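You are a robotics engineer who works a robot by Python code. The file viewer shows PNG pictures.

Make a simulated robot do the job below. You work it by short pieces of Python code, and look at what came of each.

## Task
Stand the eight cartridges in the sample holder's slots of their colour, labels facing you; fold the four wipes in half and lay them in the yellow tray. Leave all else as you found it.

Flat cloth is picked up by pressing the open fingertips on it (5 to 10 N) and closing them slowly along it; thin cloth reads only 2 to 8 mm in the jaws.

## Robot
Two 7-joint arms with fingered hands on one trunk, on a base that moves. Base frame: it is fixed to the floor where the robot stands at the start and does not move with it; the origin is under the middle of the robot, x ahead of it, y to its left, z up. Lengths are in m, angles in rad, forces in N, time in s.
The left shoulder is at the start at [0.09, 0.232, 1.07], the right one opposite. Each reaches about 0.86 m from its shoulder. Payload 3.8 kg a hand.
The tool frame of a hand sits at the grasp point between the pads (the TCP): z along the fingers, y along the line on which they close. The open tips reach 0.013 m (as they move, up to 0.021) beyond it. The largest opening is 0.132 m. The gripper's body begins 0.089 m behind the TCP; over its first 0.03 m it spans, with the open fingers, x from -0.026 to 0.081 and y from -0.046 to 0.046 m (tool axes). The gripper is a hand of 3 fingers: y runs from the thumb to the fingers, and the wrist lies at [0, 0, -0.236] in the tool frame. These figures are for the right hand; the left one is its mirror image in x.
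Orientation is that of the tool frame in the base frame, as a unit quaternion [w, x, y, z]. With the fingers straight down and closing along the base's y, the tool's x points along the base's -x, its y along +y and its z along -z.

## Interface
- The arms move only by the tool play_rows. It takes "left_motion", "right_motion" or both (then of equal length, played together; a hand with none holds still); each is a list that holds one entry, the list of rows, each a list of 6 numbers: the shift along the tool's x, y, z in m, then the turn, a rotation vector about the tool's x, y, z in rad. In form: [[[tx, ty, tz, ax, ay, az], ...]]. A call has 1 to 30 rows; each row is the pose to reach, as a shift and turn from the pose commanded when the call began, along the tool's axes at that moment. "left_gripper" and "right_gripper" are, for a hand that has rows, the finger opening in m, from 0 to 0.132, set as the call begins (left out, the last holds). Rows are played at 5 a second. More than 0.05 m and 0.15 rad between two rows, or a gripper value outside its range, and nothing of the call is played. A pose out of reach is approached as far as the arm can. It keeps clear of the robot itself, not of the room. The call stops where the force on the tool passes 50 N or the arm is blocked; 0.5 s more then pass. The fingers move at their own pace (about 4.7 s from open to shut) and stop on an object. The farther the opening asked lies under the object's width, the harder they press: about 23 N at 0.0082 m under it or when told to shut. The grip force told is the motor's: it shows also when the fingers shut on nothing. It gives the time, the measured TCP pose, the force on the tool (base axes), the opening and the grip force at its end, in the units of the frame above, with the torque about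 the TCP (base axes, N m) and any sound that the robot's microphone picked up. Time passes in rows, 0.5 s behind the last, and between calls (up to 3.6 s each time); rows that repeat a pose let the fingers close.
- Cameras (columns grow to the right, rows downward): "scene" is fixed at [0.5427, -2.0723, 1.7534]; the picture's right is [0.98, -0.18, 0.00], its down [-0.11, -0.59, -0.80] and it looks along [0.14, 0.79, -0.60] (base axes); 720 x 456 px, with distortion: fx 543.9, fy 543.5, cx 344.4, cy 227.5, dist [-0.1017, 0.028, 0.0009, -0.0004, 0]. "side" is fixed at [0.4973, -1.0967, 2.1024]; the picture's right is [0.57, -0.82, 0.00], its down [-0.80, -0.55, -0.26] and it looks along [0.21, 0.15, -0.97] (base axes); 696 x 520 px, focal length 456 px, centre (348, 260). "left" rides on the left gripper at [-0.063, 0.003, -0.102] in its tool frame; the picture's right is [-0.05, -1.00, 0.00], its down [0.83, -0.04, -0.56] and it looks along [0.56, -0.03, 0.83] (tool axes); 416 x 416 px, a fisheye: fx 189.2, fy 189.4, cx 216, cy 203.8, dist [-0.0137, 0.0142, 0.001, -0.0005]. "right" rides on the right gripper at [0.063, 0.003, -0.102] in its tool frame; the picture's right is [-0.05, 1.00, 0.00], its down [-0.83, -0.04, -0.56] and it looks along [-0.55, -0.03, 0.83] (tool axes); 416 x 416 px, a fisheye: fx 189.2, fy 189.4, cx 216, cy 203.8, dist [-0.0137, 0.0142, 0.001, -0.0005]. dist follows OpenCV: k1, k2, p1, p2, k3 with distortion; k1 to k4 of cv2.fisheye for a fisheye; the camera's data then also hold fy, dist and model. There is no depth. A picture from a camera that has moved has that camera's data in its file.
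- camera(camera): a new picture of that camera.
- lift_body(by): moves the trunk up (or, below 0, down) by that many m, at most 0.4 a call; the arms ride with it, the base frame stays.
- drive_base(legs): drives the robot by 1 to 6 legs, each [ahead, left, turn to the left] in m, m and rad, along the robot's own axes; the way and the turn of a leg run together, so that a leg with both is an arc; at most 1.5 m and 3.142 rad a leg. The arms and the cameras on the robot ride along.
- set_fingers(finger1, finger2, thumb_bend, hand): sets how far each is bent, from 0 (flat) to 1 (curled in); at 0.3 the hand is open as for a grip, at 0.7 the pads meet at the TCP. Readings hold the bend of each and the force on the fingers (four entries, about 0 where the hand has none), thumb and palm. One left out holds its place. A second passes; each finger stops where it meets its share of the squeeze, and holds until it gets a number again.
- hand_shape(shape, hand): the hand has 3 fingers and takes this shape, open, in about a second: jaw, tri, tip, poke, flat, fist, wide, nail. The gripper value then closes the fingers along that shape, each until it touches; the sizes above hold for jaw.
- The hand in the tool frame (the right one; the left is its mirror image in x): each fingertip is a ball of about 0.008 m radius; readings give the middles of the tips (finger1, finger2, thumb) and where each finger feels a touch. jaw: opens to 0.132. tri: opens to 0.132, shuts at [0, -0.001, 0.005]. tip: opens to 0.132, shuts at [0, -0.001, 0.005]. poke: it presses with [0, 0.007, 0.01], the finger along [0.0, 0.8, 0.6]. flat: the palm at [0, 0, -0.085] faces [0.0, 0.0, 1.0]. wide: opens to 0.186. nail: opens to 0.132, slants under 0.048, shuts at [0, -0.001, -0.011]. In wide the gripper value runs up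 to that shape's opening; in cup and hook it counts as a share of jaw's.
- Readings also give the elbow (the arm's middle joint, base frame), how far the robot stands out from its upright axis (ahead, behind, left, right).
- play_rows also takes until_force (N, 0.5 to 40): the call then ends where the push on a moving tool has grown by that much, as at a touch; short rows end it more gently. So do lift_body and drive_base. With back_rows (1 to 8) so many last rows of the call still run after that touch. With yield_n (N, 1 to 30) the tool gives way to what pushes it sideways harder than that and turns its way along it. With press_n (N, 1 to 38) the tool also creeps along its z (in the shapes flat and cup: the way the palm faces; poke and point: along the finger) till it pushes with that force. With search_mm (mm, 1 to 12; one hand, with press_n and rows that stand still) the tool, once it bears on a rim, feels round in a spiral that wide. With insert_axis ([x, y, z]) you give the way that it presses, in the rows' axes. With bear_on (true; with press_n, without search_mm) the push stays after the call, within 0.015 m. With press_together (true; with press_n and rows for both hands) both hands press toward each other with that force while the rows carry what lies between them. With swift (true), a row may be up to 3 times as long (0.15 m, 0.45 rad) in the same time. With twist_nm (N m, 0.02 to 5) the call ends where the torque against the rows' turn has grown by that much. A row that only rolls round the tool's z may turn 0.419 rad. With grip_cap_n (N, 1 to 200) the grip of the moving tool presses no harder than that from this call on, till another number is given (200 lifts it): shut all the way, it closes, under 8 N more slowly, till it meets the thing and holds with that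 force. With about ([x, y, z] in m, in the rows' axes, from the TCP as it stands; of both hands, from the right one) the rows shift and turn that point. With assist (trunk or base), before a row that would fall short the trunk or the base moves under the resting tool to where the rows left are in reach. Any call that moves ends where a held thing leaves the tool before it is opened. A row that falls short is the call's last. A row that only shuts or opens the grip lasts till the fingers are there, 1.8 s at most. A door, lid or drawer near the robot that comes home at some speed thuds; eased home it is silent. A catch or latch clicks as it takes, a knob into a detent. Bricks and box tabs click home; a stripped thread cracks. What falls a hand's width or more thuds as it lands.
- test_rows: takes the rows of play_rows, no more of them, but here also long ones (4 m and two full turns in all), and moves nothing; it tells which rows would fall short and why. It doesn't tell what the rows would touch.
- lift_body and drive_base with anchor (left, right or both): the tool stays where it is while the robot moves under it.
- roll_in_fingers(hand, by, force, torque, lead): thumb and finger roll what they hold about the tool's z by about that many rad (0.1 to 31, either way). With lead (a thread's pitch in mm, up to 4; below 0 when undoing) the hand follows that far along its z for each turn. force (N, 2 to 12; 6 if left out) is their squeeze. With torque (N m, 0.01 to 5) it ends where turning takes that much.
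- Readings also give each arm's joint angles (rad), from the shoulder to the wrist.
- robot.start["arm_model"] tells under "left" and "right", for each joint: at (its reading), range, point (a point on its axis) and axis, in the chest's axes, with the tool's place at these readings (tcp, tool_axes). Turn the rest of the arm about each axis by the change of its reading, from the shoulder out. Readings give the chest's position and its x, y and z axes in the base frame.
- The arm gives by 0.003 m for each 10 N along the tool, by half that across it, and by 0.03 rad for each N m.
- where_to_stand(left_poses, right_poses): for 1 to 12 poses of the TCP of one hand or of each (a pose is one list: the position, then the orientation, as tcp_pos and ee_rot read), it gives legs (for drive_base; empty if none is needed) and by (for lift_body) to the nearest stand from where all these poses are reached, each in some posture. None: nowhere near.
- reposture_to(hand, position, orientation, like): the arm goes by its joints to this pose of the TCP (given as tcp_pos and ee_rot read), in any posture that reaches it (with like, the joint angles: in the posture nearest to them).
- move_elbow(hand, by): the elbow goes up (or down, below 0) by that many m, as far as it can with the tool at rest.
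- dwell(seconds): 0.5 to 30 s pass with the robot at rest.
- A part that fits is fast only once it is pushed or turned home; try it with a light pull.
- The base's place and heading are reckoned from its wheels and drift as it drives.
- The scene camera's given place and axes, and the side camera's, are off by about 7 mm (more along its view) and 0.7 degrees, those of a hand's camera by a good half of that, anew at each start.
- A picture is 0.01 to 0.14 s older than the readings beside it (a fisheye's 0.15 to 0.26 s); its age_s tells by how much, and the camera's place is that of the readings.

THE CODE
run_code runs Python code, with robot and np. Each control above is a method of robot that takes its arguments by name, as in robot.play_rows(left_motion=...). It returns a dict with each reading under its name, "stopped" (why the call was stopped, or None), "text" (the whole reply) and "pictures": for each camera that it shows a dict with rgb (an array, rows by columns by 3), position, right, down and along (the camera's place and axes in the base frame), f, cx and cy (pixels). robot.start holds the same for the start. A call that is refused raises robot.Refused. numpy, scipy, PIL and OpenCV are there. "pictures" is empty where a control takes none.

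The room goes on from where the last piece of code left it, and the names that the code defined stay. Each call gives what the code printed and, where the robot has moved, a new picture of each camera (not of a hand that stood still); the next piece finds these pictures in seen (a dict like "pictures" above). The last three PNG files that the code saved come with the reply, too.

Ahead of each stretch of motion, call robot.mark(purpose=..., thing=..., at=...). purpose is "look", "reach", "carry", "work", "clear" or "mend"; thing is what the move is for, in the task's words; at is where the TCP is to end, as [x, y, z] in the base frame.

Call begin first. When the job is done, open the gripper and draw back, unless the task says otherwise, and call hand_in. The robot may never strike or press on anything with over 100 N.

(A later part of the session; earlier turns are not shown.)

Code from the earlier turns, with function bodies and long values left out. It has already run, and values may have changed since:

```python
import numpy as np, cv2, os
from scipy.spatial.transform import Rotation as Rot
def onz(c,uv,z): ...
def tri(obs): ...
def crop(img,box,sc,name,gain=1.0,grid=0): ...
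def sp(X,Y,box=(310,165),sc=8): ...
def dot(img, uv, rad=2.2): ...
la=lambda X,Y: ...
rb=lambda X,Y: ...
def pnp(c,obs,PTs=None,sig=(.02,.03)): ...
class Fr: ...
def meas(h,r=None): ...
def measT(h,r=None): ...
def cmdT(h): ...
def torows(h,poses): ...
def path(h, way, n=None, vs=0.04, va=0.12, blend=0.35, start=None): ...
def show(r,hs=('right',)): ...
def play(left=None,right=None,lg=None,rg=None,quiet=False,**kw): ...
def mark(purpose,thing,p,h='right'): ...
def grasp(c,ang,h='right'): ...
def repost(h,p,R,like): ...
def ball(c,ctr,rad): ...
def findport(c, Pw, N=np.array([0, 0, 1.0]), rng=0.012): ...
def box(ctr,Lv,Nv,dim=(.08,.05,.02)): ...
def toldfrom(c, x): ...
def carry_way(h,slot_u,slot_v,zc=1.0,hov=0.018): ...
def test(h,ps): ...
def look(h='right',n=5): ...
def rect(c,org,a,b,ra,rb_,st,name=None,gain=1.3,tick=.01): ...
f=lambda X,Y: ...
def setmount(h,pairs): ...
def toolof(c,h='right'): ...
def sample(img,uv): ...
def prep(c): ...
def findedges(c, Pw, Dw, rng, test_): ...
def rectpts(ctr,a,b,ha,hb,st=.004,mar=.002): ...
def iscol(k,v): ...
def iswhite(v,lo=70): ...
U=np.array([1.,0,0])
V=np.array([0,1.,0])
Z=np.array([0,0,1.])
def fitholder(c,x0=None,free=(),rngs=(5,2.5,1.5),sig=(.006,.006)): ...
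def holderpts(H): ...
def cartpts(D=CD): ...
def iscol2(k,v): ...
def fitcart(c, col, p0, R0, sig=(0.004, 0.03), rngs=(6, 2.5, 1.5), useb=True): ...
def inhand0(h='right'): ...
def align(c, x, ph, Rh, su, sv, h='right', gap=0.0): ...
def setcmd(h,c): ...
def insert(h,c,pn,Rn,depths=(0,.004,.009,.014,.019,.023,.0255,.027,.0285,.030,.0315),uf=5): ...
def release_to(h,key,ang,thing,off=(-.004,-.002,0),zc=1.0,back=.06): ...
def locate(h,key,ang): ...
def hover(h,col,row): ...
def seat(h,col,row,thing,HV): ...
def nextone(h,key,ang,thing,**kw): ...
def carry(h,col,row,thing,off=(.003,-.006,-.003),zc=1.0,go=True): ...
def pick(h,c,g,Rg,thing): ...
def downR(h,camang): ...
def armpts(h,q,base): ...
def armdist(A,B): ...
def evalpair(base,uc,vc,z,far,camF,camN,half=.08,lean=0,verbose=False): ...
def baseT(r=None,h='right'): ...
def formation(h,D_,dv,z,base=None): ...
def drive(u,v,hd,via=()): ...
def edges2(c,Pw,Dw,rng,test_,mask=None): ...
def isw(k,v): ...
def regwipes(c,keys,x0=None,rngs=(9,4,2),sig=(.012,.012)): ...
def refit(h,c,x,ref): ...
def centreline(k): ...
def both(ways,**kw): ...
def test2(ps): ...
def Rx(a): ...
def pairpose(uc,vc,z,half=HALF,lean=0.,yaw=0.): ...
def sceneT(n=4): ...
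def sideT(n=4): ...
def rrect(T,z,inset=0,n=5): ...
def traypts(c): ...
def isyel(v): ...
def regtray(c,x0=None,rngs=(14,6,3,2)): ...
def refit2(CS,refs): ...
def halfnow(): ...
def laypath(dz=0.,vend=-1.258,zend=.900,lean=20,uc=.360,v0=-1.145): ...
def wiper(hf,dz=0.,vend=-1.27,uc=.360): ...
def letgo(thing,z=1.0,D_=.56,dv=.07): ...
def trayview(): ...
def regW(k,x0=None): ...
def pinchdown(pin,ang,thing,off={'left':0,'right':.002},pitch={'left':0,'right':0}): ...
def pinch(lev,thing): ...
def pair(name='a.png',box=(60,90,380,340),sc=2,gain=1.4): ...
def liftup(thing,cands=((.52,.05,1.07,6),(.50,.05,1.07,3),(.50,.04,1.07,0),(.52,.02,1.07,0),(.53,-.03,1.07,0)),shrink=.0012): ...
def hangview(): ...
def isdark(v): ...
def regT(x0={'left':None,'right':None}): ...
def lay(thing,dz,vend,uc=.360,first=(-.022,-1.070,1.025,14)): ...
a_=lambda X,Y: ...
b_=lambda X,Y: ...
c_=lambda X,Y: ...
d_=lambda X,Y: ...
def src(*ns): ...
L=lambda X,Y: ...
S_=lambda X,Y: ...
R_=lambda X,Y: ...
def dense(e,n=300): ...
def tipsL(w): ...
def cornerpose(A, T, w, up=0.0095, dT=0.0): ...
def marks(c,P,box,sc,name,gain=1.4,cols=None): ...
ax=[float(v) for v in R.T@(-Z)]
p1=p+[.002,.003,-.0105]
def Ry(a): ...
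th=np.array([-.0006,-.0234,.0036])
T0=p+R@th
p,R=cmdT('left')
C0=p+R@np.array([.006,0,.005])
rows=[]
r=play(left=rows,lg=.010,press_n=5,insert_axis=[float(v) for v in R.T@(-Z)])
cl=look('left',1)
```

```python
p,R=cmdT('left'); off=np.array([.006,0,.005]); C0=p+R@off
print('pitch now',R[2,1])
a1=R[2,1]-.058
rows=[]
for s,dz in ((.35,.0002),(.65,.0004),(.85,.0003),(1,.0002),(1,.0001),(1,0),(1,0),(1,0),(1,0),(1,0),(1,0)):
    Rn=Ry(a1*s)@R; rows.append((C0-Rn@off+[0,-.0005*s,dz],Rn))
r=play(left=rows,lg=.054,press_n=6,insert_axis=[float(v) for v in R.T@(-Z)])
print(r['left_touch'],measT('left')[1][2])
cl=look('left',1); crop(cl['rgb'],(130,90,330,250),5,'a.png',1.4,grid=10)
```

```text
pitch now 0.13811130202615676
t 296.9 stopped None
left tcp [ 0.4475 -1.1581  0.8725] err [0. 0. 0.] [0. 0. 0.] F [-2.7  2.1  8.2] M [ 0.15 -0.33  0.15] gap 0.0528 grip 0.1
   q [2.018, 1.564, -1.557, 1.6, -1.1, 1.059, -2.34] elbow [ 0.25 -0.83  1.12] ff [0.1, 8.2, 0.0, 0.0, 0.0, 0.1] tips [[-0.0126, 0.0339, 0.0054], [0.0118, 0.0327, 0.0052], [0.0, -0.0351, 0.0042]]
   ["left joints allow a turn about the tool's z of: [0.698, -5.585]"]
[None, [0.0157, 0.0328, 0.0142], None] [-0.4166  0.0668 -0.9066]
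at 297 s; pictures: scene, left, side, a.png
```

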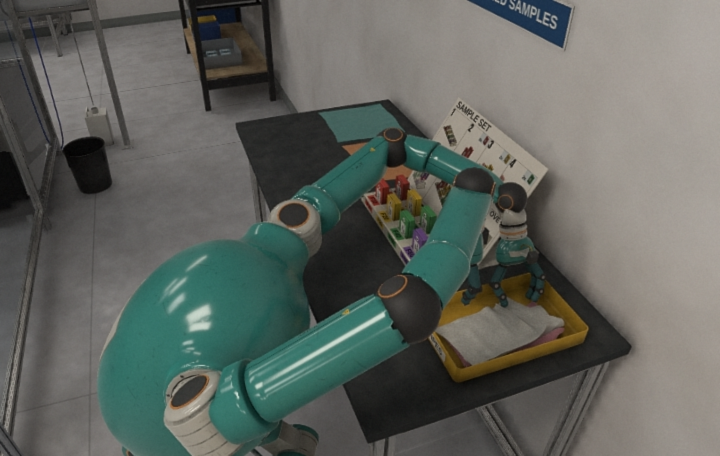

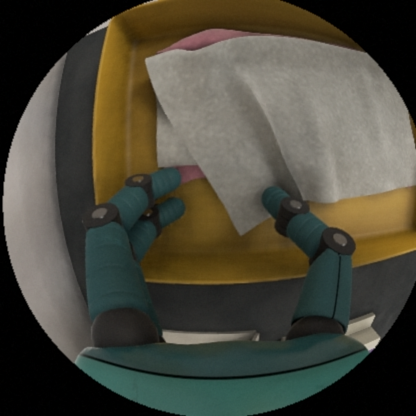

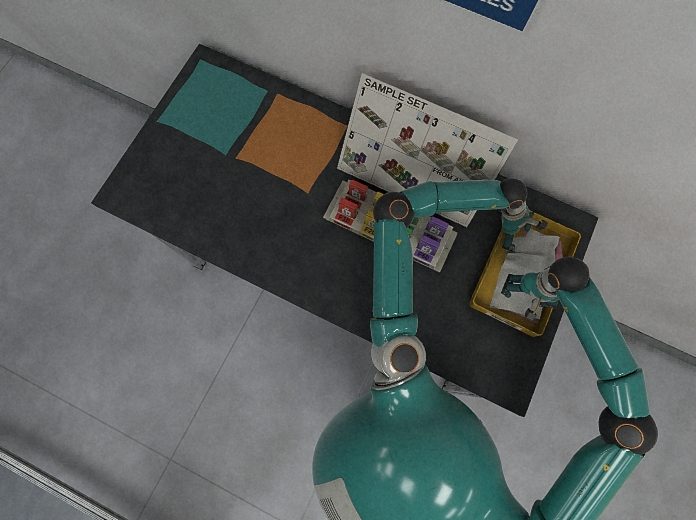

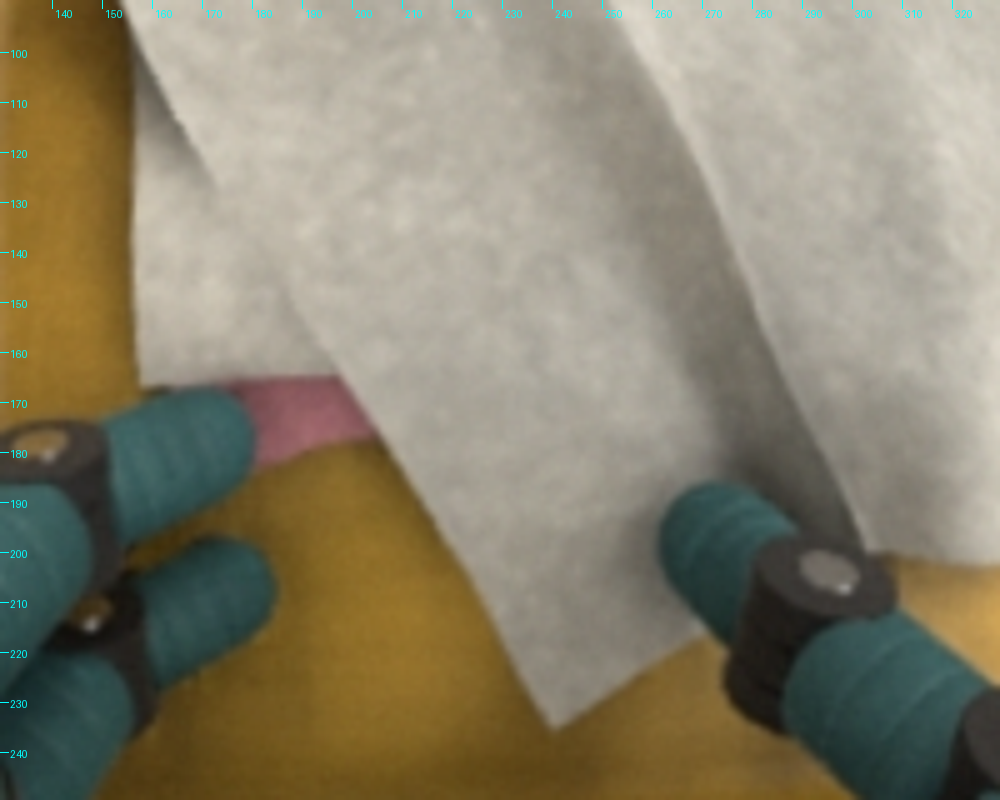

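```python
p,R=cmdT('left')
ps=path('left',[(p+[.003,0,.022],R),(p+[-.025,0,.040],R)],vs=.015)
mark('mend','white wipe',ps[-1][0],'left')
r=play(left=ps)
cl=look('left',3); crop(cl['rgb'],(120,30,350,260),4,'a.png',1.4,grid=10)
cS=sceneT(3); crop(cS['rgb'],(450,270,590,370),7,'b.png',1.5,grid=10)
cr=look('right',3); crop(cr['rgb'],(150,170,280,290),7,'c.png',1.5,grid=10)
```

```text
t 298.5 stopped None
left tcp [ 0.4232 -1.1591  0.9091] err [ 0.0008 -0.001  -0.0034] [-0.002  0.009 -0.002] F [-0.3 -0.2 -0.2] M [ 0.   -0.04  0.03] gap 0.0539 grip 0.1
   q [2.075, 1.616, -1.513, 1.689, -1.107, 1.133, -2.255] elbow [ 0.24 -0.82  1.13] ff [0.0, 0.0, 0.0, 0.0, 0.1, 0.0] tips [[-0.0126, 0.0339, 0.0054], [0.0124, 0.0344, 0.0064], [0.0, -0.0351, 0.0042]]
   ["left joints allow a turn about the tool's z of: [0.698, -5.411]"]
at 298 s; pictures: scene, left, side, a.png, b.png, c.png
```

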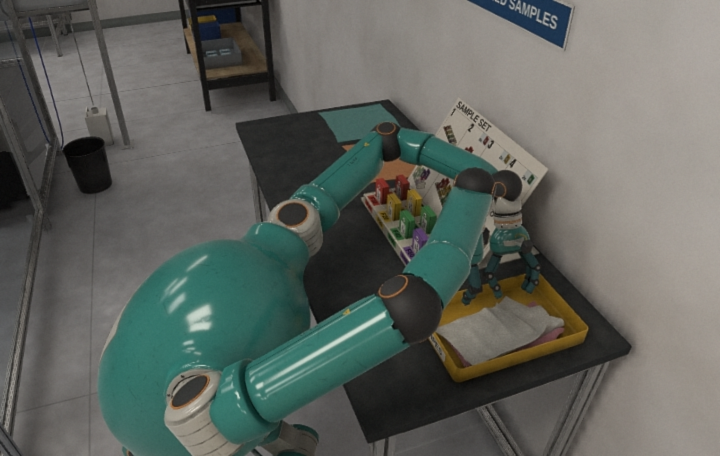

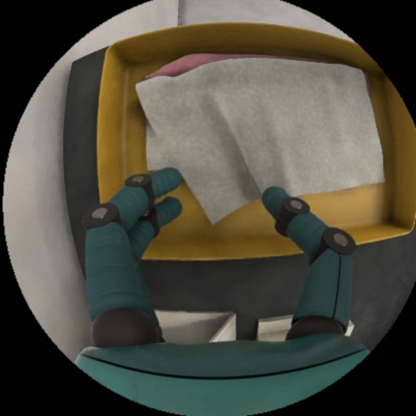

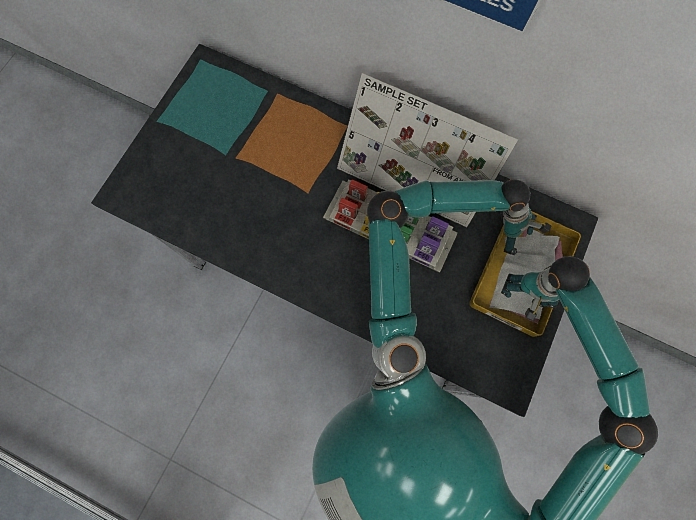

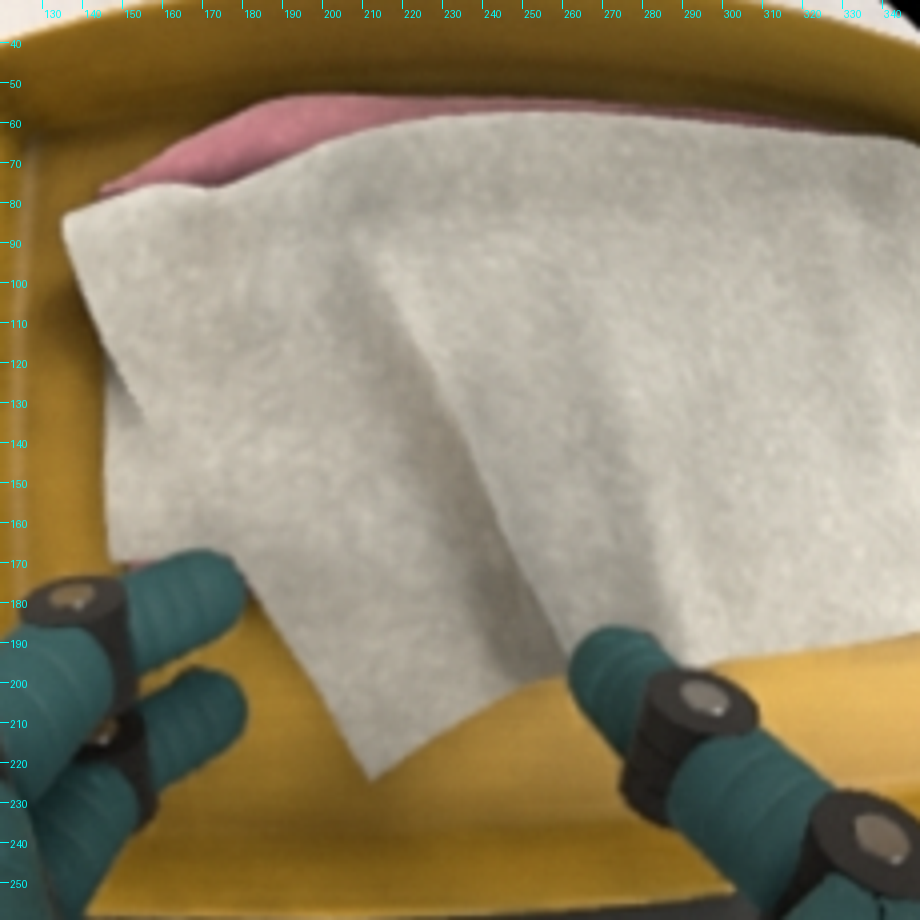

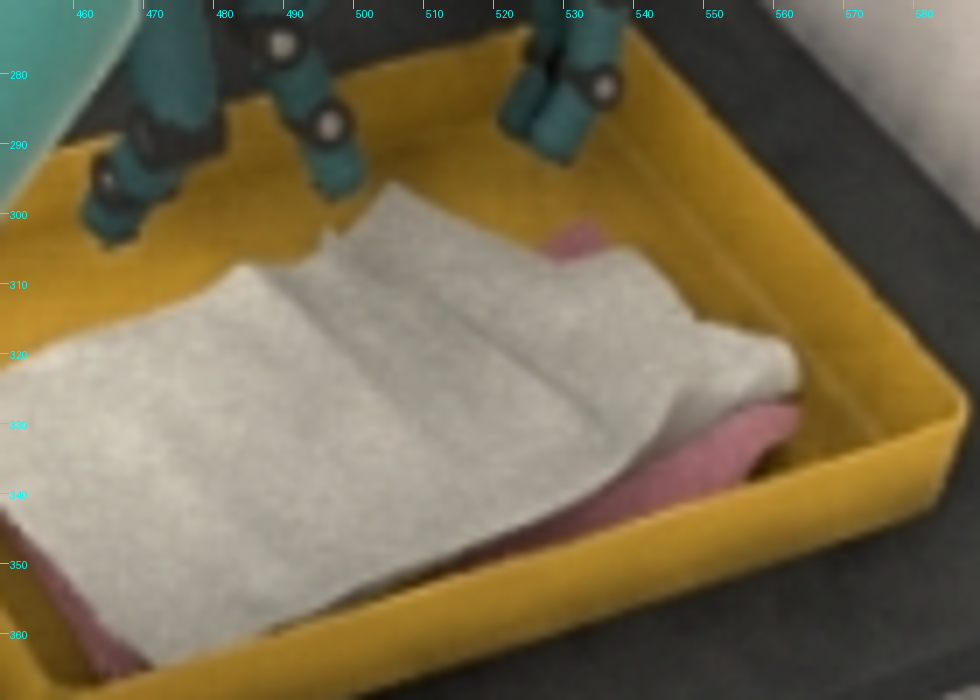

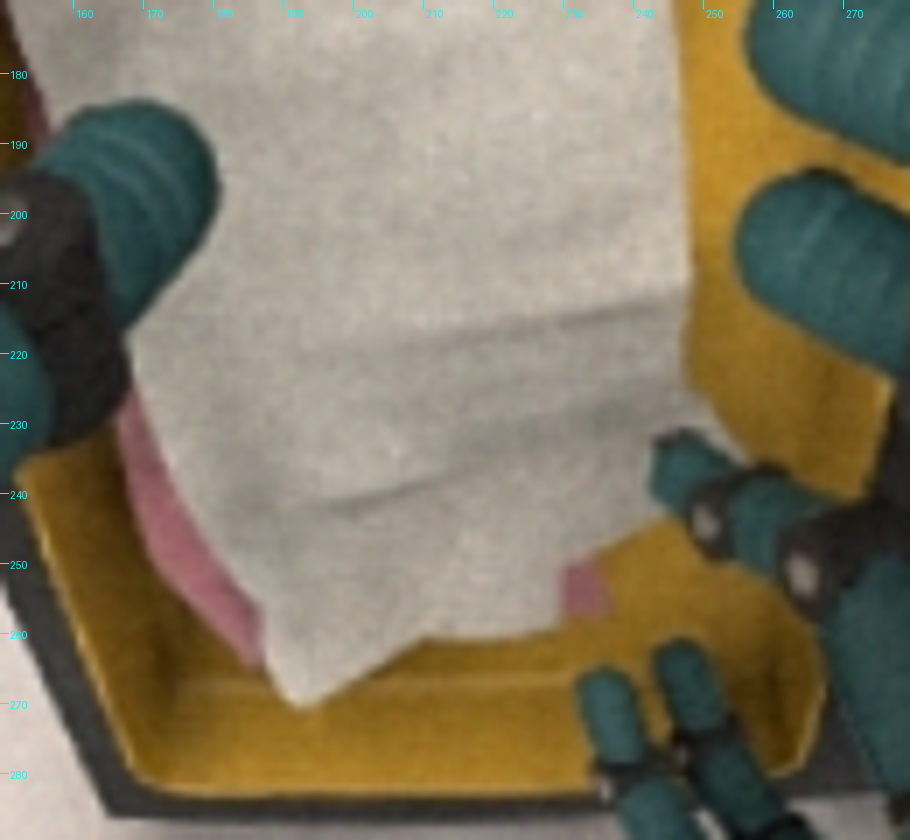

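```python
L=lambda X,Y: sp(X,Y,(120,30),4); S_=lambda X,Y: sp(X,Y,(450,270),7); R_=lambda X,Y: sp(X,Y,(150,170),7)
print('corner',tri([(cl,L(371,780)),(cS,S_(394,181))]))
print('apex',tri([(cl,L(578,675)),(cS,S_(326,226))]), tri([(cr,R_(690,385)),(cS,S_(326,226))]))
print('ridge2',tri([(cl,L(690,665)),(cS,S_(243,264))]), tri([(cr,R_(692,285)),(cS,S_(243,264))]))
print('lower corner',tri([(cl,L(110,560)),(cr,R_(562,628))]),tri([(cl,L(110,560)),(cS,S_(630,248))]))
print('fold end',tri([(cl,L(63,222)),(cr,R_(300,707))]))
print('near corner',onz(cl,[[385,181]],.853))
rect(cl,[0,0,.857],-V,-U,(1.10,1.33),(-.53,-.20),.0004,'a.png',1.4,.02)
crop(cl['rgb'],(200,140,310,235),9,'b.png',1.6,grid=10)
crop(cS['rgb'],(475,285,535,330),16,'c.png',1.6,grid=10)
```

```text
corner (array([ 0.4352, -1.1284,  0.8492]), [array([-3.6, -4.2]), array([-2.1, -1. ])])
apex (array([ 0.3883, -1.1551,  0.8694]), [array([-3.6, -4.7]), array([-1.9, -1.2])]) (array([ 0.3937, -1.1536,  0.8579]), [array([0.5, 2.3]), array([-1.1,  1.4])])
ridge2 (array([ 0.3592, -1.1552,  0.862 ]), [array([-2.7, -3.9]), array([-1.6, -1.1])]) (array([ 0.3631, -1.1549,  0.8546]), [array([0.2, 1.2]), array([-0.7,  0.6])])
lower corner (array([ 0.4988, -1.1838,  0.8415]), [array([-0.4, -1.8]), array([ 0.8, -0.2])]) (array([ 0.4997, -1.1824,  0.8418]), [array([-1.2, -0.4]), array([-0.6,  0.2])])
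fold end (array([ 0.4993, -1.2651,  0.8703]), [array([0.3, 0.6]), array([-0.3,  0.2])])
near corner [[ 0.2188 -1.1663  0.853 ]]
at 298 s; pictures: a.png, b.png, c.png
```

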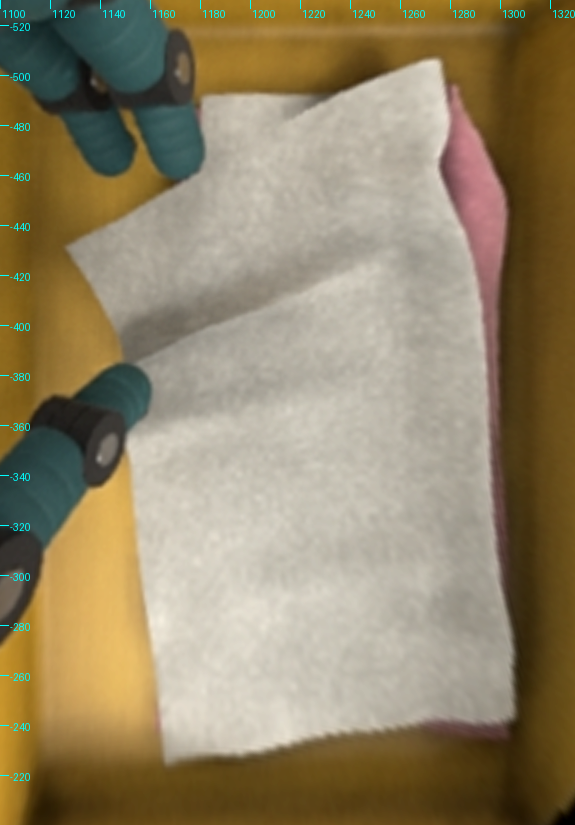

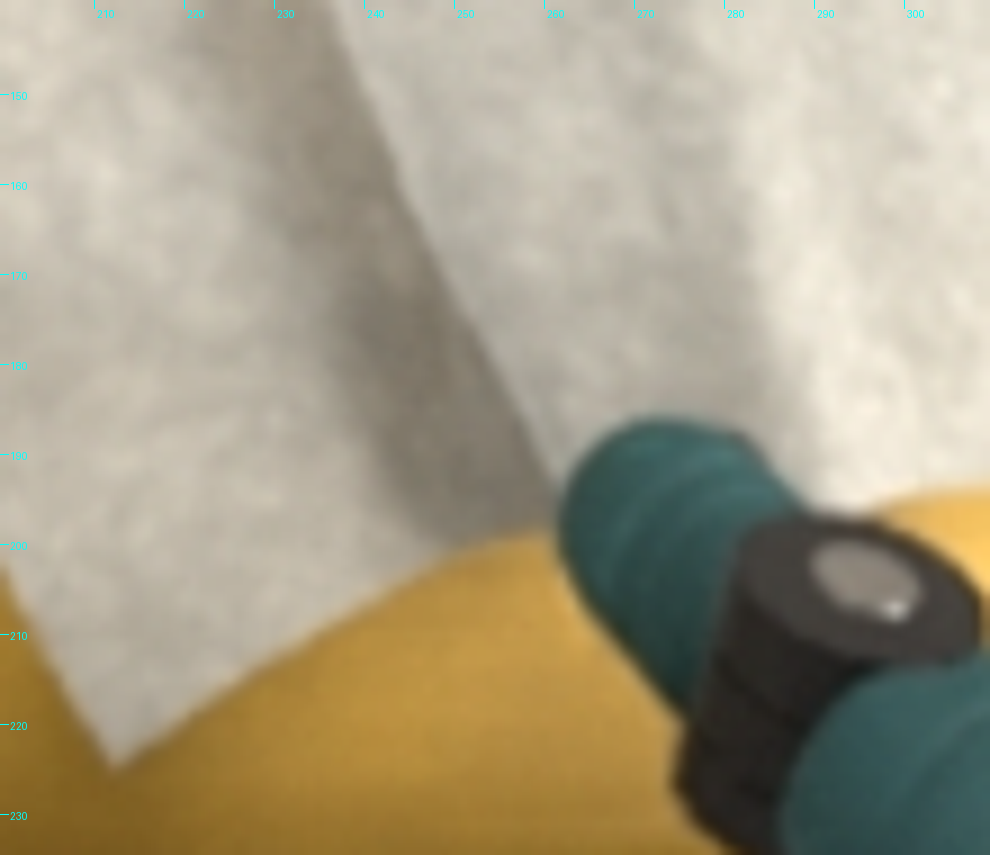

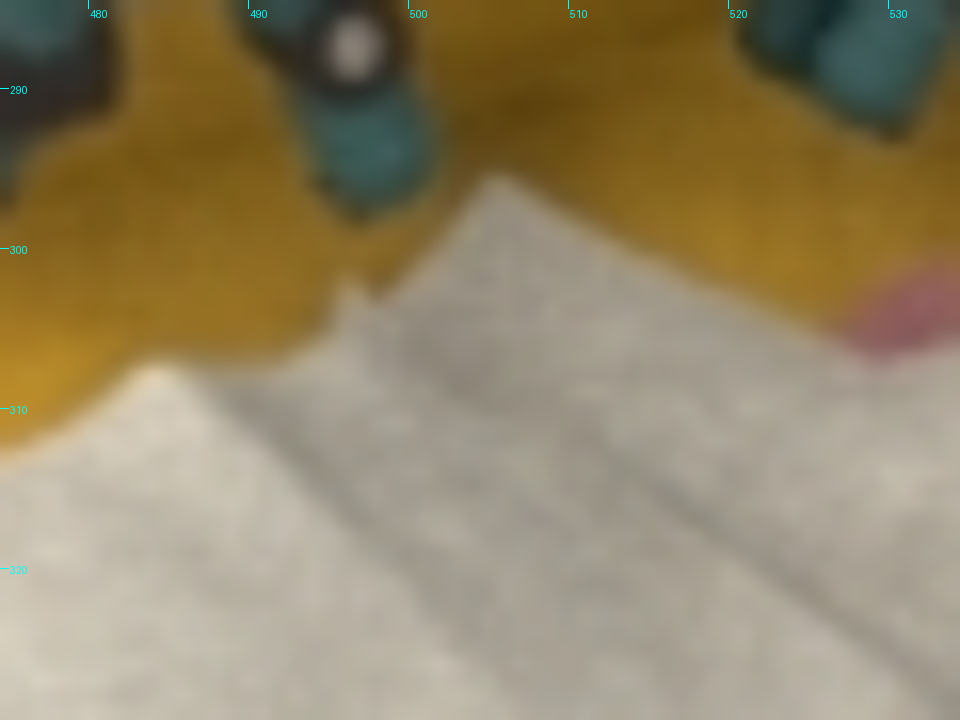

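```python
WD=.11; FO=np.array([.0124,WD/2+.0072,.005])
def fpose(P,tilt,pitch=7.,yaw=0.):
    R=Rx(-np.radians(tilt))@Ry(np.radians(pitch))@downR('left',-90+yaw); return np.array(P,float)-R@FO,R
h0=fpose([.4315,-1.138,.876],8)
drag=[fpose([.4315,-1.138,.866],8),fpose([.452,-1.143,.866],16),fpose([.469,-1.153,.866],24),fpose([.485,-1.160,.866],24),fpose([.497,-1.170,.866],24)]
for q in drag: print(q[0], 'wrist',q[0]+q[1]@[0,0,-.236],'thumb',q[0]+q[1]@[0,-WD/2-.009,.004],'inner',q[0]+q[1]@(FO*[-1,1,1]))
w1=fpose([.44,-1.146,.905],12)
ps=path('left',[w1,h0],vs=.016,va=.06); print(len(ps))
t=test('left',ps+drag)
```

```text
[ 0.3704 -1.1485  0.8801] wrist [ 0.3991 -1.1159  1.1121] thumb [ 0.3064 -1.148   0.8839] inner [ 0.4315 -1.1626  0.8695]
[ 0.3909 -1.1515  0.8815] wrist [ 0.4196 -1.0869  1.1066] thumb [ 0.3269 -1.1504  0.8852] inner [ 0.452  -1.1668  0.8728]
[ 0.4079 -1.1592  0.8825] wrist [ 0.4366 -1.064   1.0965] thumb [ 0.3439 -1.1577  0.886 ] inner [ 0.469  -1.1757  0.8761]
[ 0.4239 -1.1662  0.8825] wrist [ 0.4526 -1.071   1.0965] thumb [ 0.3599 -1.1647  0.886 ] inner [ 0.485  -1.1827  0.8761]
[ 0.4359 -1.1762  0.8825] wrist [ 0.4646 -1.081   1.0965] thumb [ 0.3719 -1.1747  0.886 ] inner [ 0.497  -1.1927  0.8761]
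9
every row is in reach
left fingertips at the last pose, as now bent (base frame): [[1.098, -1.298, 0.878], [1.096, -1.276, 0.867], [1.028, -1.292, 0.882]]
at 298 s; pictures: scene, side
```

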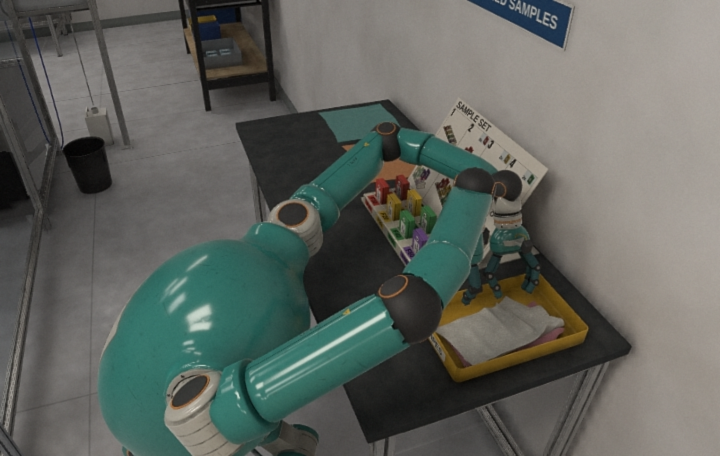

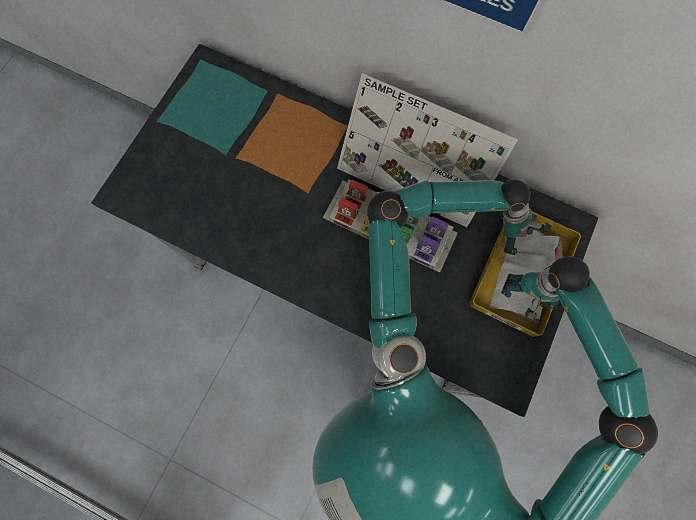

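```python
ps=path('left',[w1,h0],n=11,vs=.016,va=.06)
mark('mend','white wipe',drag[0][0],'left')
r=play(left=ps,lg=WD)
cl=look('left',3); p,R=measT('left'); tp=np.array(r['left_fingertips'])@R.T+p; print(tp)
G=tp.copy(); G[:,2]=.8565
marks(cl,np.r_[tp,G],(90,130,230,260),7,'a.png',cols=[(255,0,0)]*3+[(0,0,255)]*3)
cS=sceneT(3); crop(cS['rgb'],(475,265,555,330),12,'b.png',1.6,grid=10)
```

```text
t 300.9 stopped None
left tcp [ 0.3702 -1.1487  0.8867] err [-0.0002 -0.0001 -0.0034] [-0.001  0.008 -0.003] F [-0.6 -0.1  0.1] M [ 0.02 -0.11  0.03] gap 0.1093 grip 0.2
   q [2.162, 1.499, -1.595, 1.714, -1.138, 1.396, -1.998] elbow [ 0.26 -0.85  1.14] ff [0.0, 0.0, 0.1, 0.1, 0.0, 0.1] tips [[-0.0116, 0.0623, 0.0066], [0.0126, 0.0628, 0.0048], [-0.0001, -0.0644, 0.0036]]
   ["left joints allow a turn about the tool's z of: [1.047, -5.061]"]
[[ 0.431  -1.1623  0.8739]
 [ 0.4318 -1.1381  0.8722]
 [ 0.3058 -1.148   0.8914]]
at 301 s; pictures: scene, left, side, a.png, b.png
```

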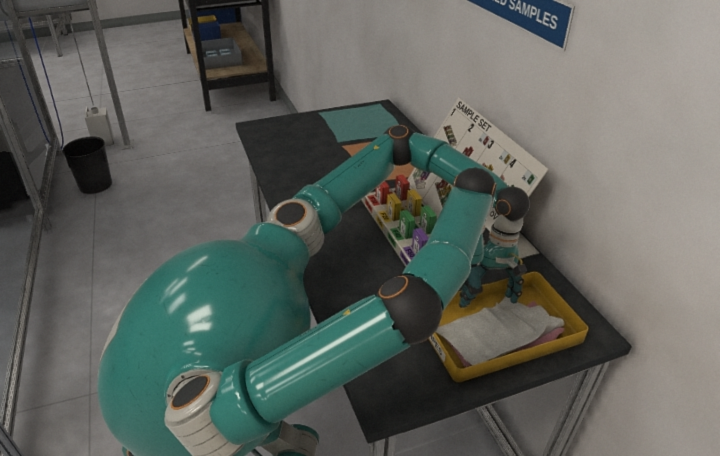

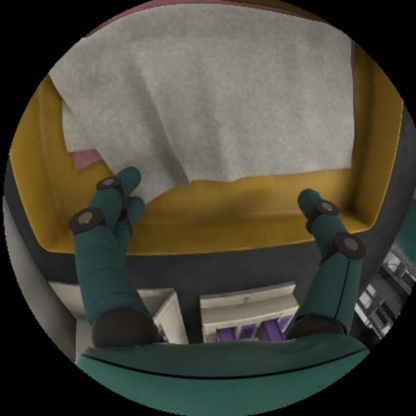

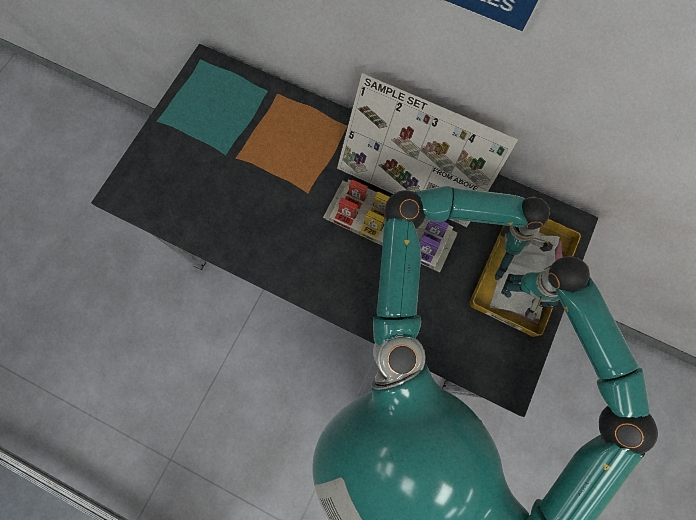

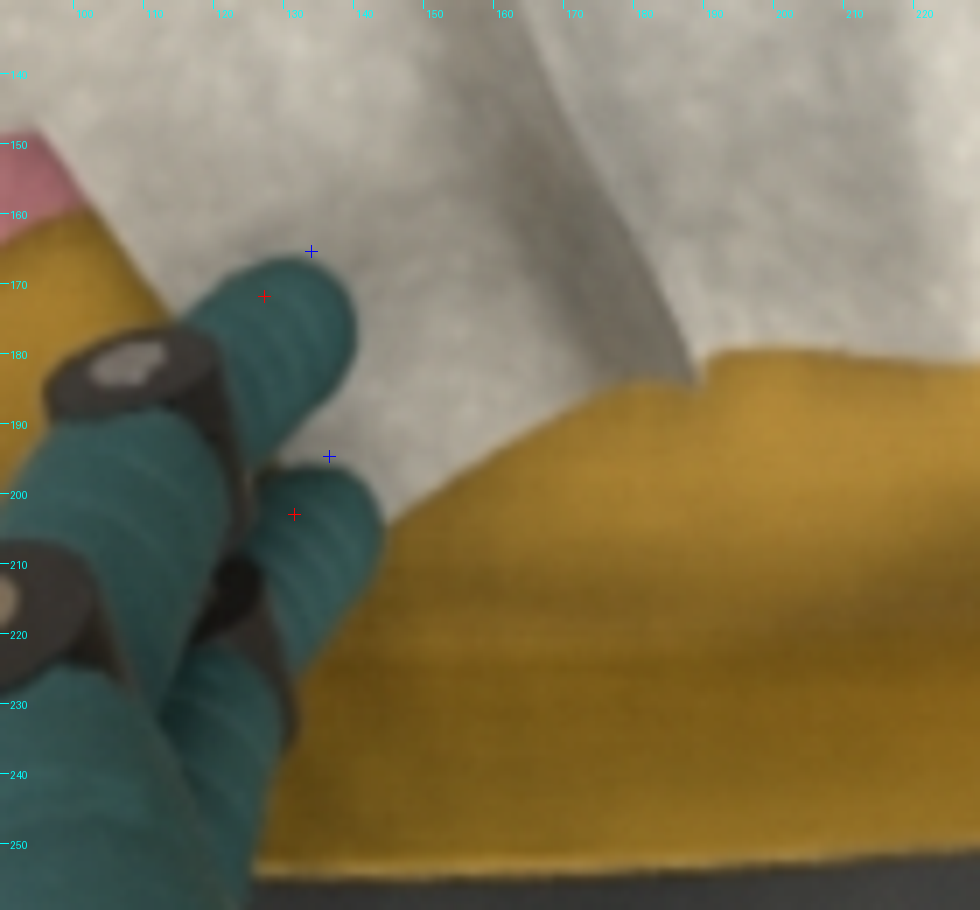

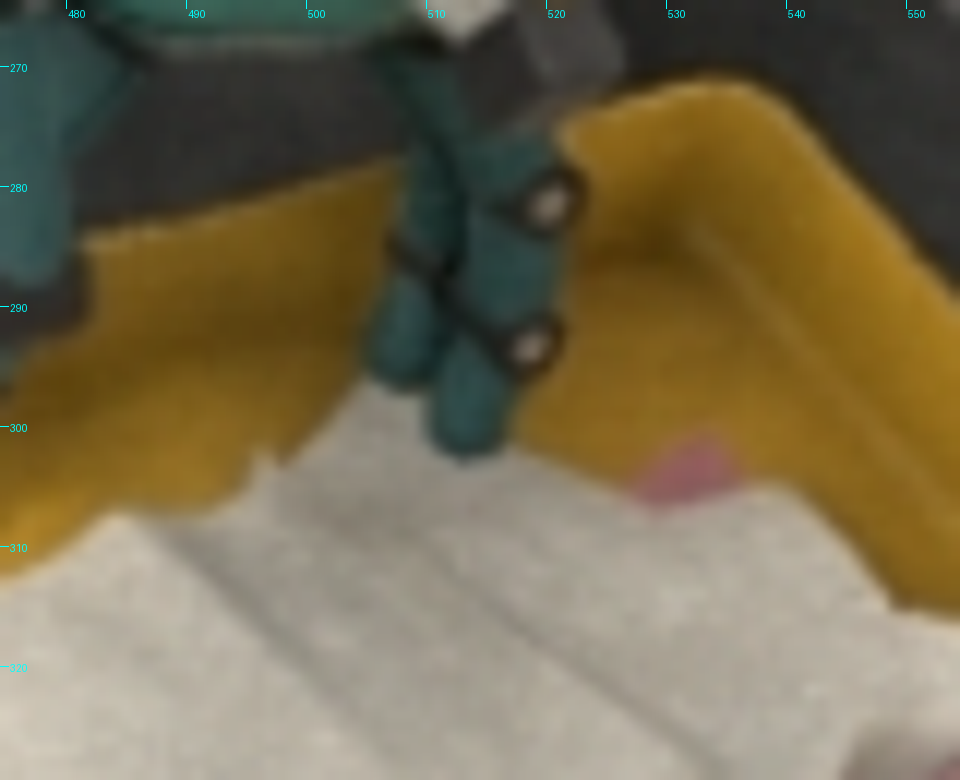

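```python
a0=fpose([.4320,-1.1375,.8705],12)
ps=path('left',[a0],n=3)+[a0]*4
r=play(left=ps,press_n=3.5,insert_axis=[float(v) for v in cmdT('left')[1].T@(-Z)]); print(r['left_touch'])
p,R=measT('left'); B=p+R@FO; print(B)
ff=r['left_finger forces']
if ff[1]>1.5 and ff[0]<1:
    z=B[2]-.0003
    W_=[fpose([.452,-1.1425,z],17),fpose([.470,-1.153,z],24)]
    ps=path('left',W_,vs=.006,va=.03); print(len(ps))
    r=play(left=ps,press_n=3.5,insert_axis=[float(v) for v in R.T@(-Z)]); print(r['left_touch'])
    p,R=measT('left'); print(p+R@FO)
cl=look('left',2); rect(cl,[0,0,.857],-V,-U,(1.10,1.33),(-.53,-.20),.0004,'a.png',1.4,.02)
cS=sceneT(2); crop(cS['rgb'],(430,265,600,385),6,'b.png',1.5)
```

```text
t 302.5 stopped None
left tcp [ 0.3713 -1.1473  0.879 ] err [0. 0. 0.] [0. 0. 0.] F [-0.6 -0.4  2.7] M [ 0.07 -0.22  0.01] gap 0.1091 grip 0.1
   q [2.124, 1.541, -1.585, 1.744, -1.129, 1.321, -2.033] elbow [ 0.26 -0.84  1.13] ff [0.0, 0.1, 0.0, 0.1, 0.1, 0.0] tips [[-0.0116, 0.0623, 0.0066], [0.0126, 0.0628, 0.0048], [-0.0001, -0.0644, 0.0036]]
   ["left joints allow a turn about the tool's z of: [0.873, -5.236]"]
Traceback (most recent call last):
  File "code105", line 3, in <module>
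    r=play(left=ps,press_n=3.5,insert_axis=[float(v) for v in cmdT('left')[1].T@(-Z)]); print(r['left_touch'])
                                                                                              ~^^^^^^^^^^^^^^
KeyError: 'left_touch'
at 303 s; pictures: scene, left, side
```

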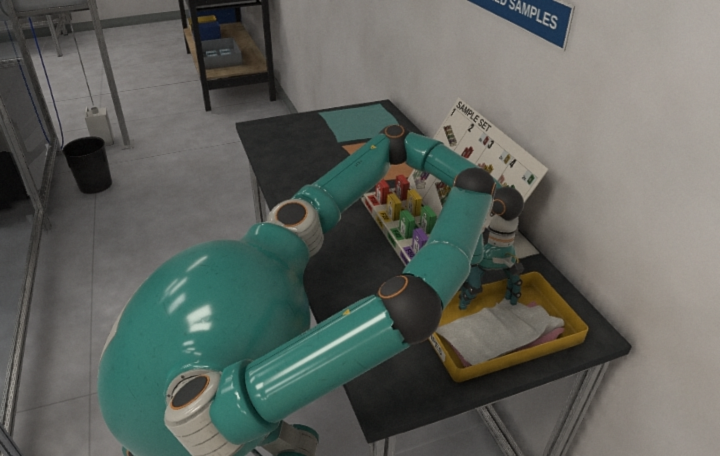

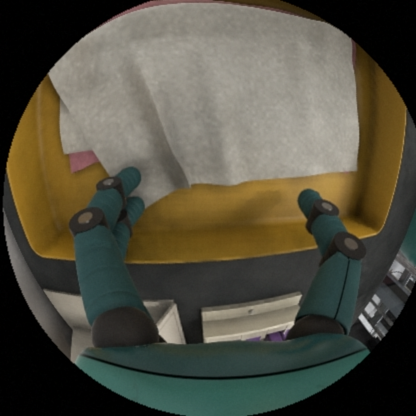

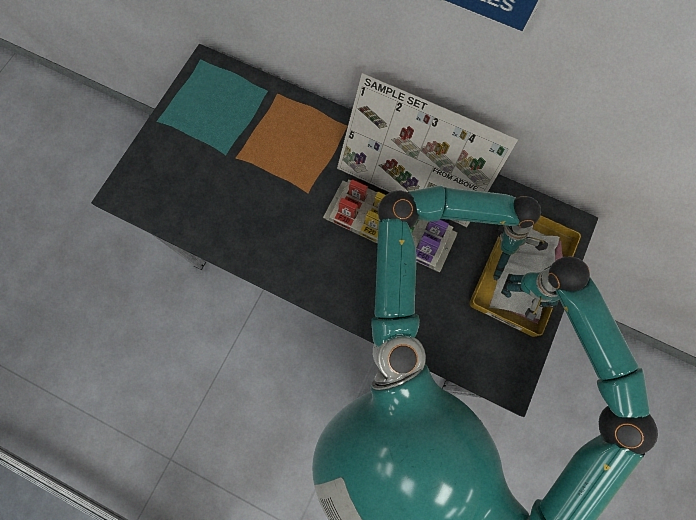

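```python
p,R=measT('left'); B=p+R@FO; print(B); z=B[2]
W_=[fpose([.452,-1.1425,z],17),fpose([.470,-1.153,z],24)]
ps=[cmdT('left')]*3+path('left',W_,vs=.006,va=.03); print(len(ps))
r=play(left=ps,press_n=4.5,insert_axis=[float(v) for v in R.T@(-Z)]); print(r.get('left_touch'))
p,R=measT('left'); print(p+R@FO)
cl=look('left',2); rect(cl,[0,0,.857],-V,-U,(1.10,1.33),(-.53,-.20),.0004,'a.png',1.4,.02)
cS=sceneT(2); crop(cS['rgb'],(430,265,600,385),6,'b.png',1.5)
```

```text
[ 0.4325 -1.1379  0.8643]
12
t 305.4 stopped None
left tcp [ 0.4085 -1.1586  0.8802] err [0. 0. 0.] [0. 0. 0.] F [-1.3  1.   3. ] M [ 0.07 -0.29  0.14] gap 0.1107 grip 0.0
   q [2.019, 1.566, -1.527, 1.614, -0.993, 1.185, -2.258] elbow [ 0.25 -0.83  1.12] ff [0.0, 2.7, 0.0, 0.1, 0.1, 0.1] tips [[-0.0116, 0.0623, 0.0066], [0.0127, 0.0662, 0.0042], [-0.0001, -0.0644, 0.0036]]
   ["left joints allow a turn about the tool's z of: [0.698, -5.585]"]
[None, [0.0158, 0.0708, 0.012], None]
[ 0.4696 -1.1526  0.8636]
at 305 s; pictures: scene, left, side, a.png, b.png
```

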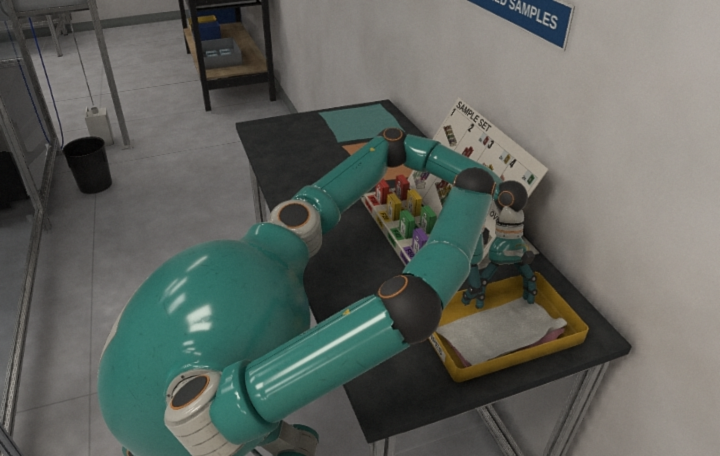

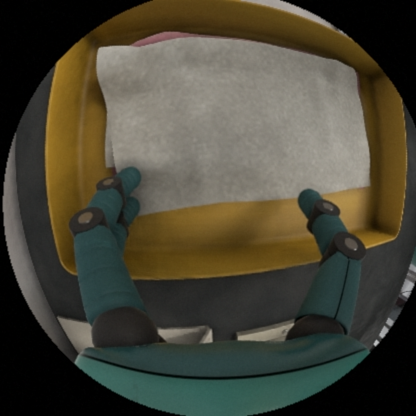

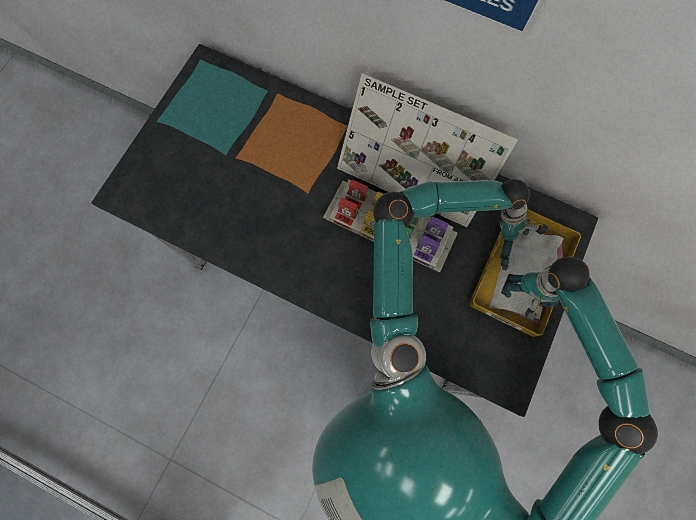

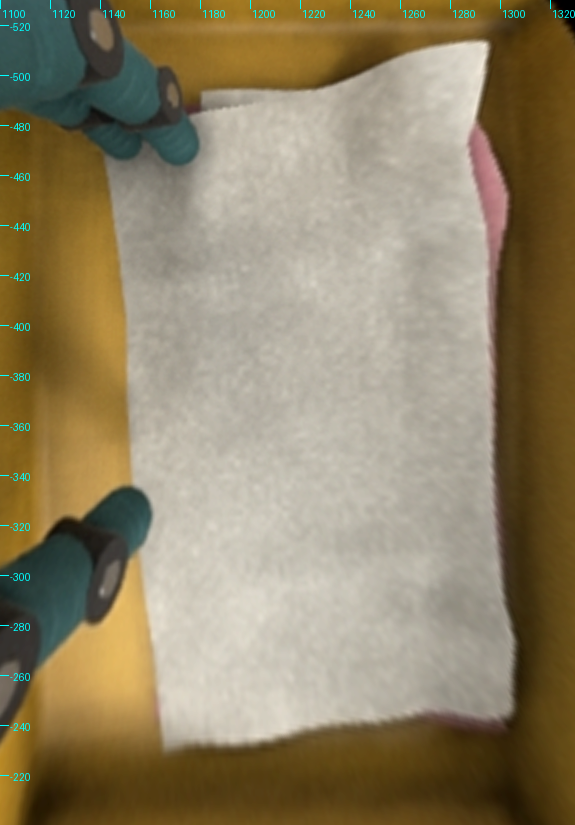

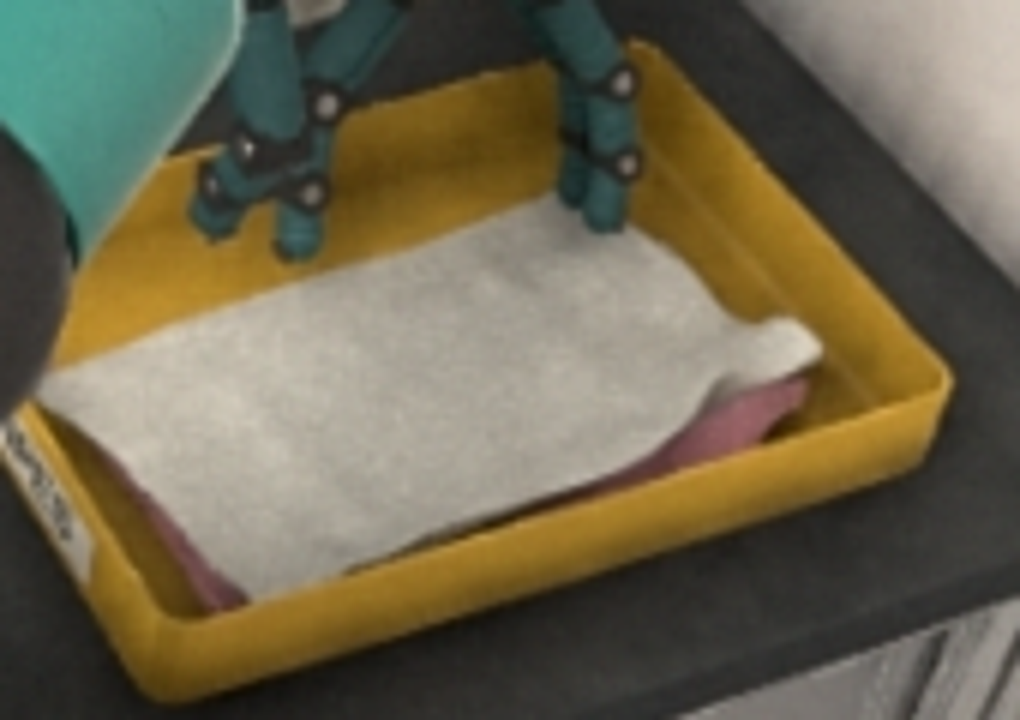

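```python
p,R=measT('left'); B=p+R@FO; z=B[2]
ps=path('left',[fpose([.485,-1.1605,z],24)],vs=.004); print(len(ps))
r=play(left=ps,press_n=4.5,insert_axis=[float(v) for v in R.T@(-Z)]); print(r.get('left_touch'))
p,R=measT('left'); print(p+R@FO)
cl=look('left',2); rect(cl,[0,0,.857],-V,-U,(1.10,1.33),(-.53,-.20),.0004,'a.png',1.4,.02)
cr=look('right',2); rect(cr,[0,0,.855],-V,-U,(1.10,1.33),(-.53,-.20),.0004,'c.png',1.6,.02)
cS=sceneT(2); crop(cS['rgb'],(430,265,600,385),6,'b.png',1.5)
```

```text
6
t 307.1 stopped None
left tcp [ 0.4232 -1.167   0.8818] err [0. 0. 0.] [0. 0. 0.] F [-3.4  0.3  3.4] M [ 0.01 -0.28  0.11] gap 0.1098 grip 0.0
   q [2.018, 1.518, -1.518, 1.538, -0.986, 1.203, -2.272] elbow [ 0.26 -0.84  1.12] ff [0.0, 3.5, 0.0, 0.0, 0.0, 0.1] tips [[-0.0116, 0.0623, 0.0066], [0.0121, 0.0618, 0.0053], [-0.0001, -0.0644, 0.0036]]
   ["left joints allow a turn about the tool's z of: [0.698, -5.585]"]
[None, [0.0163, 0.0662, 0.0142], None]
[ 0.4843 -1.1604  0.8652]
at 307 s; pictures: scene, left, side, a.png, c.png, b.png
```

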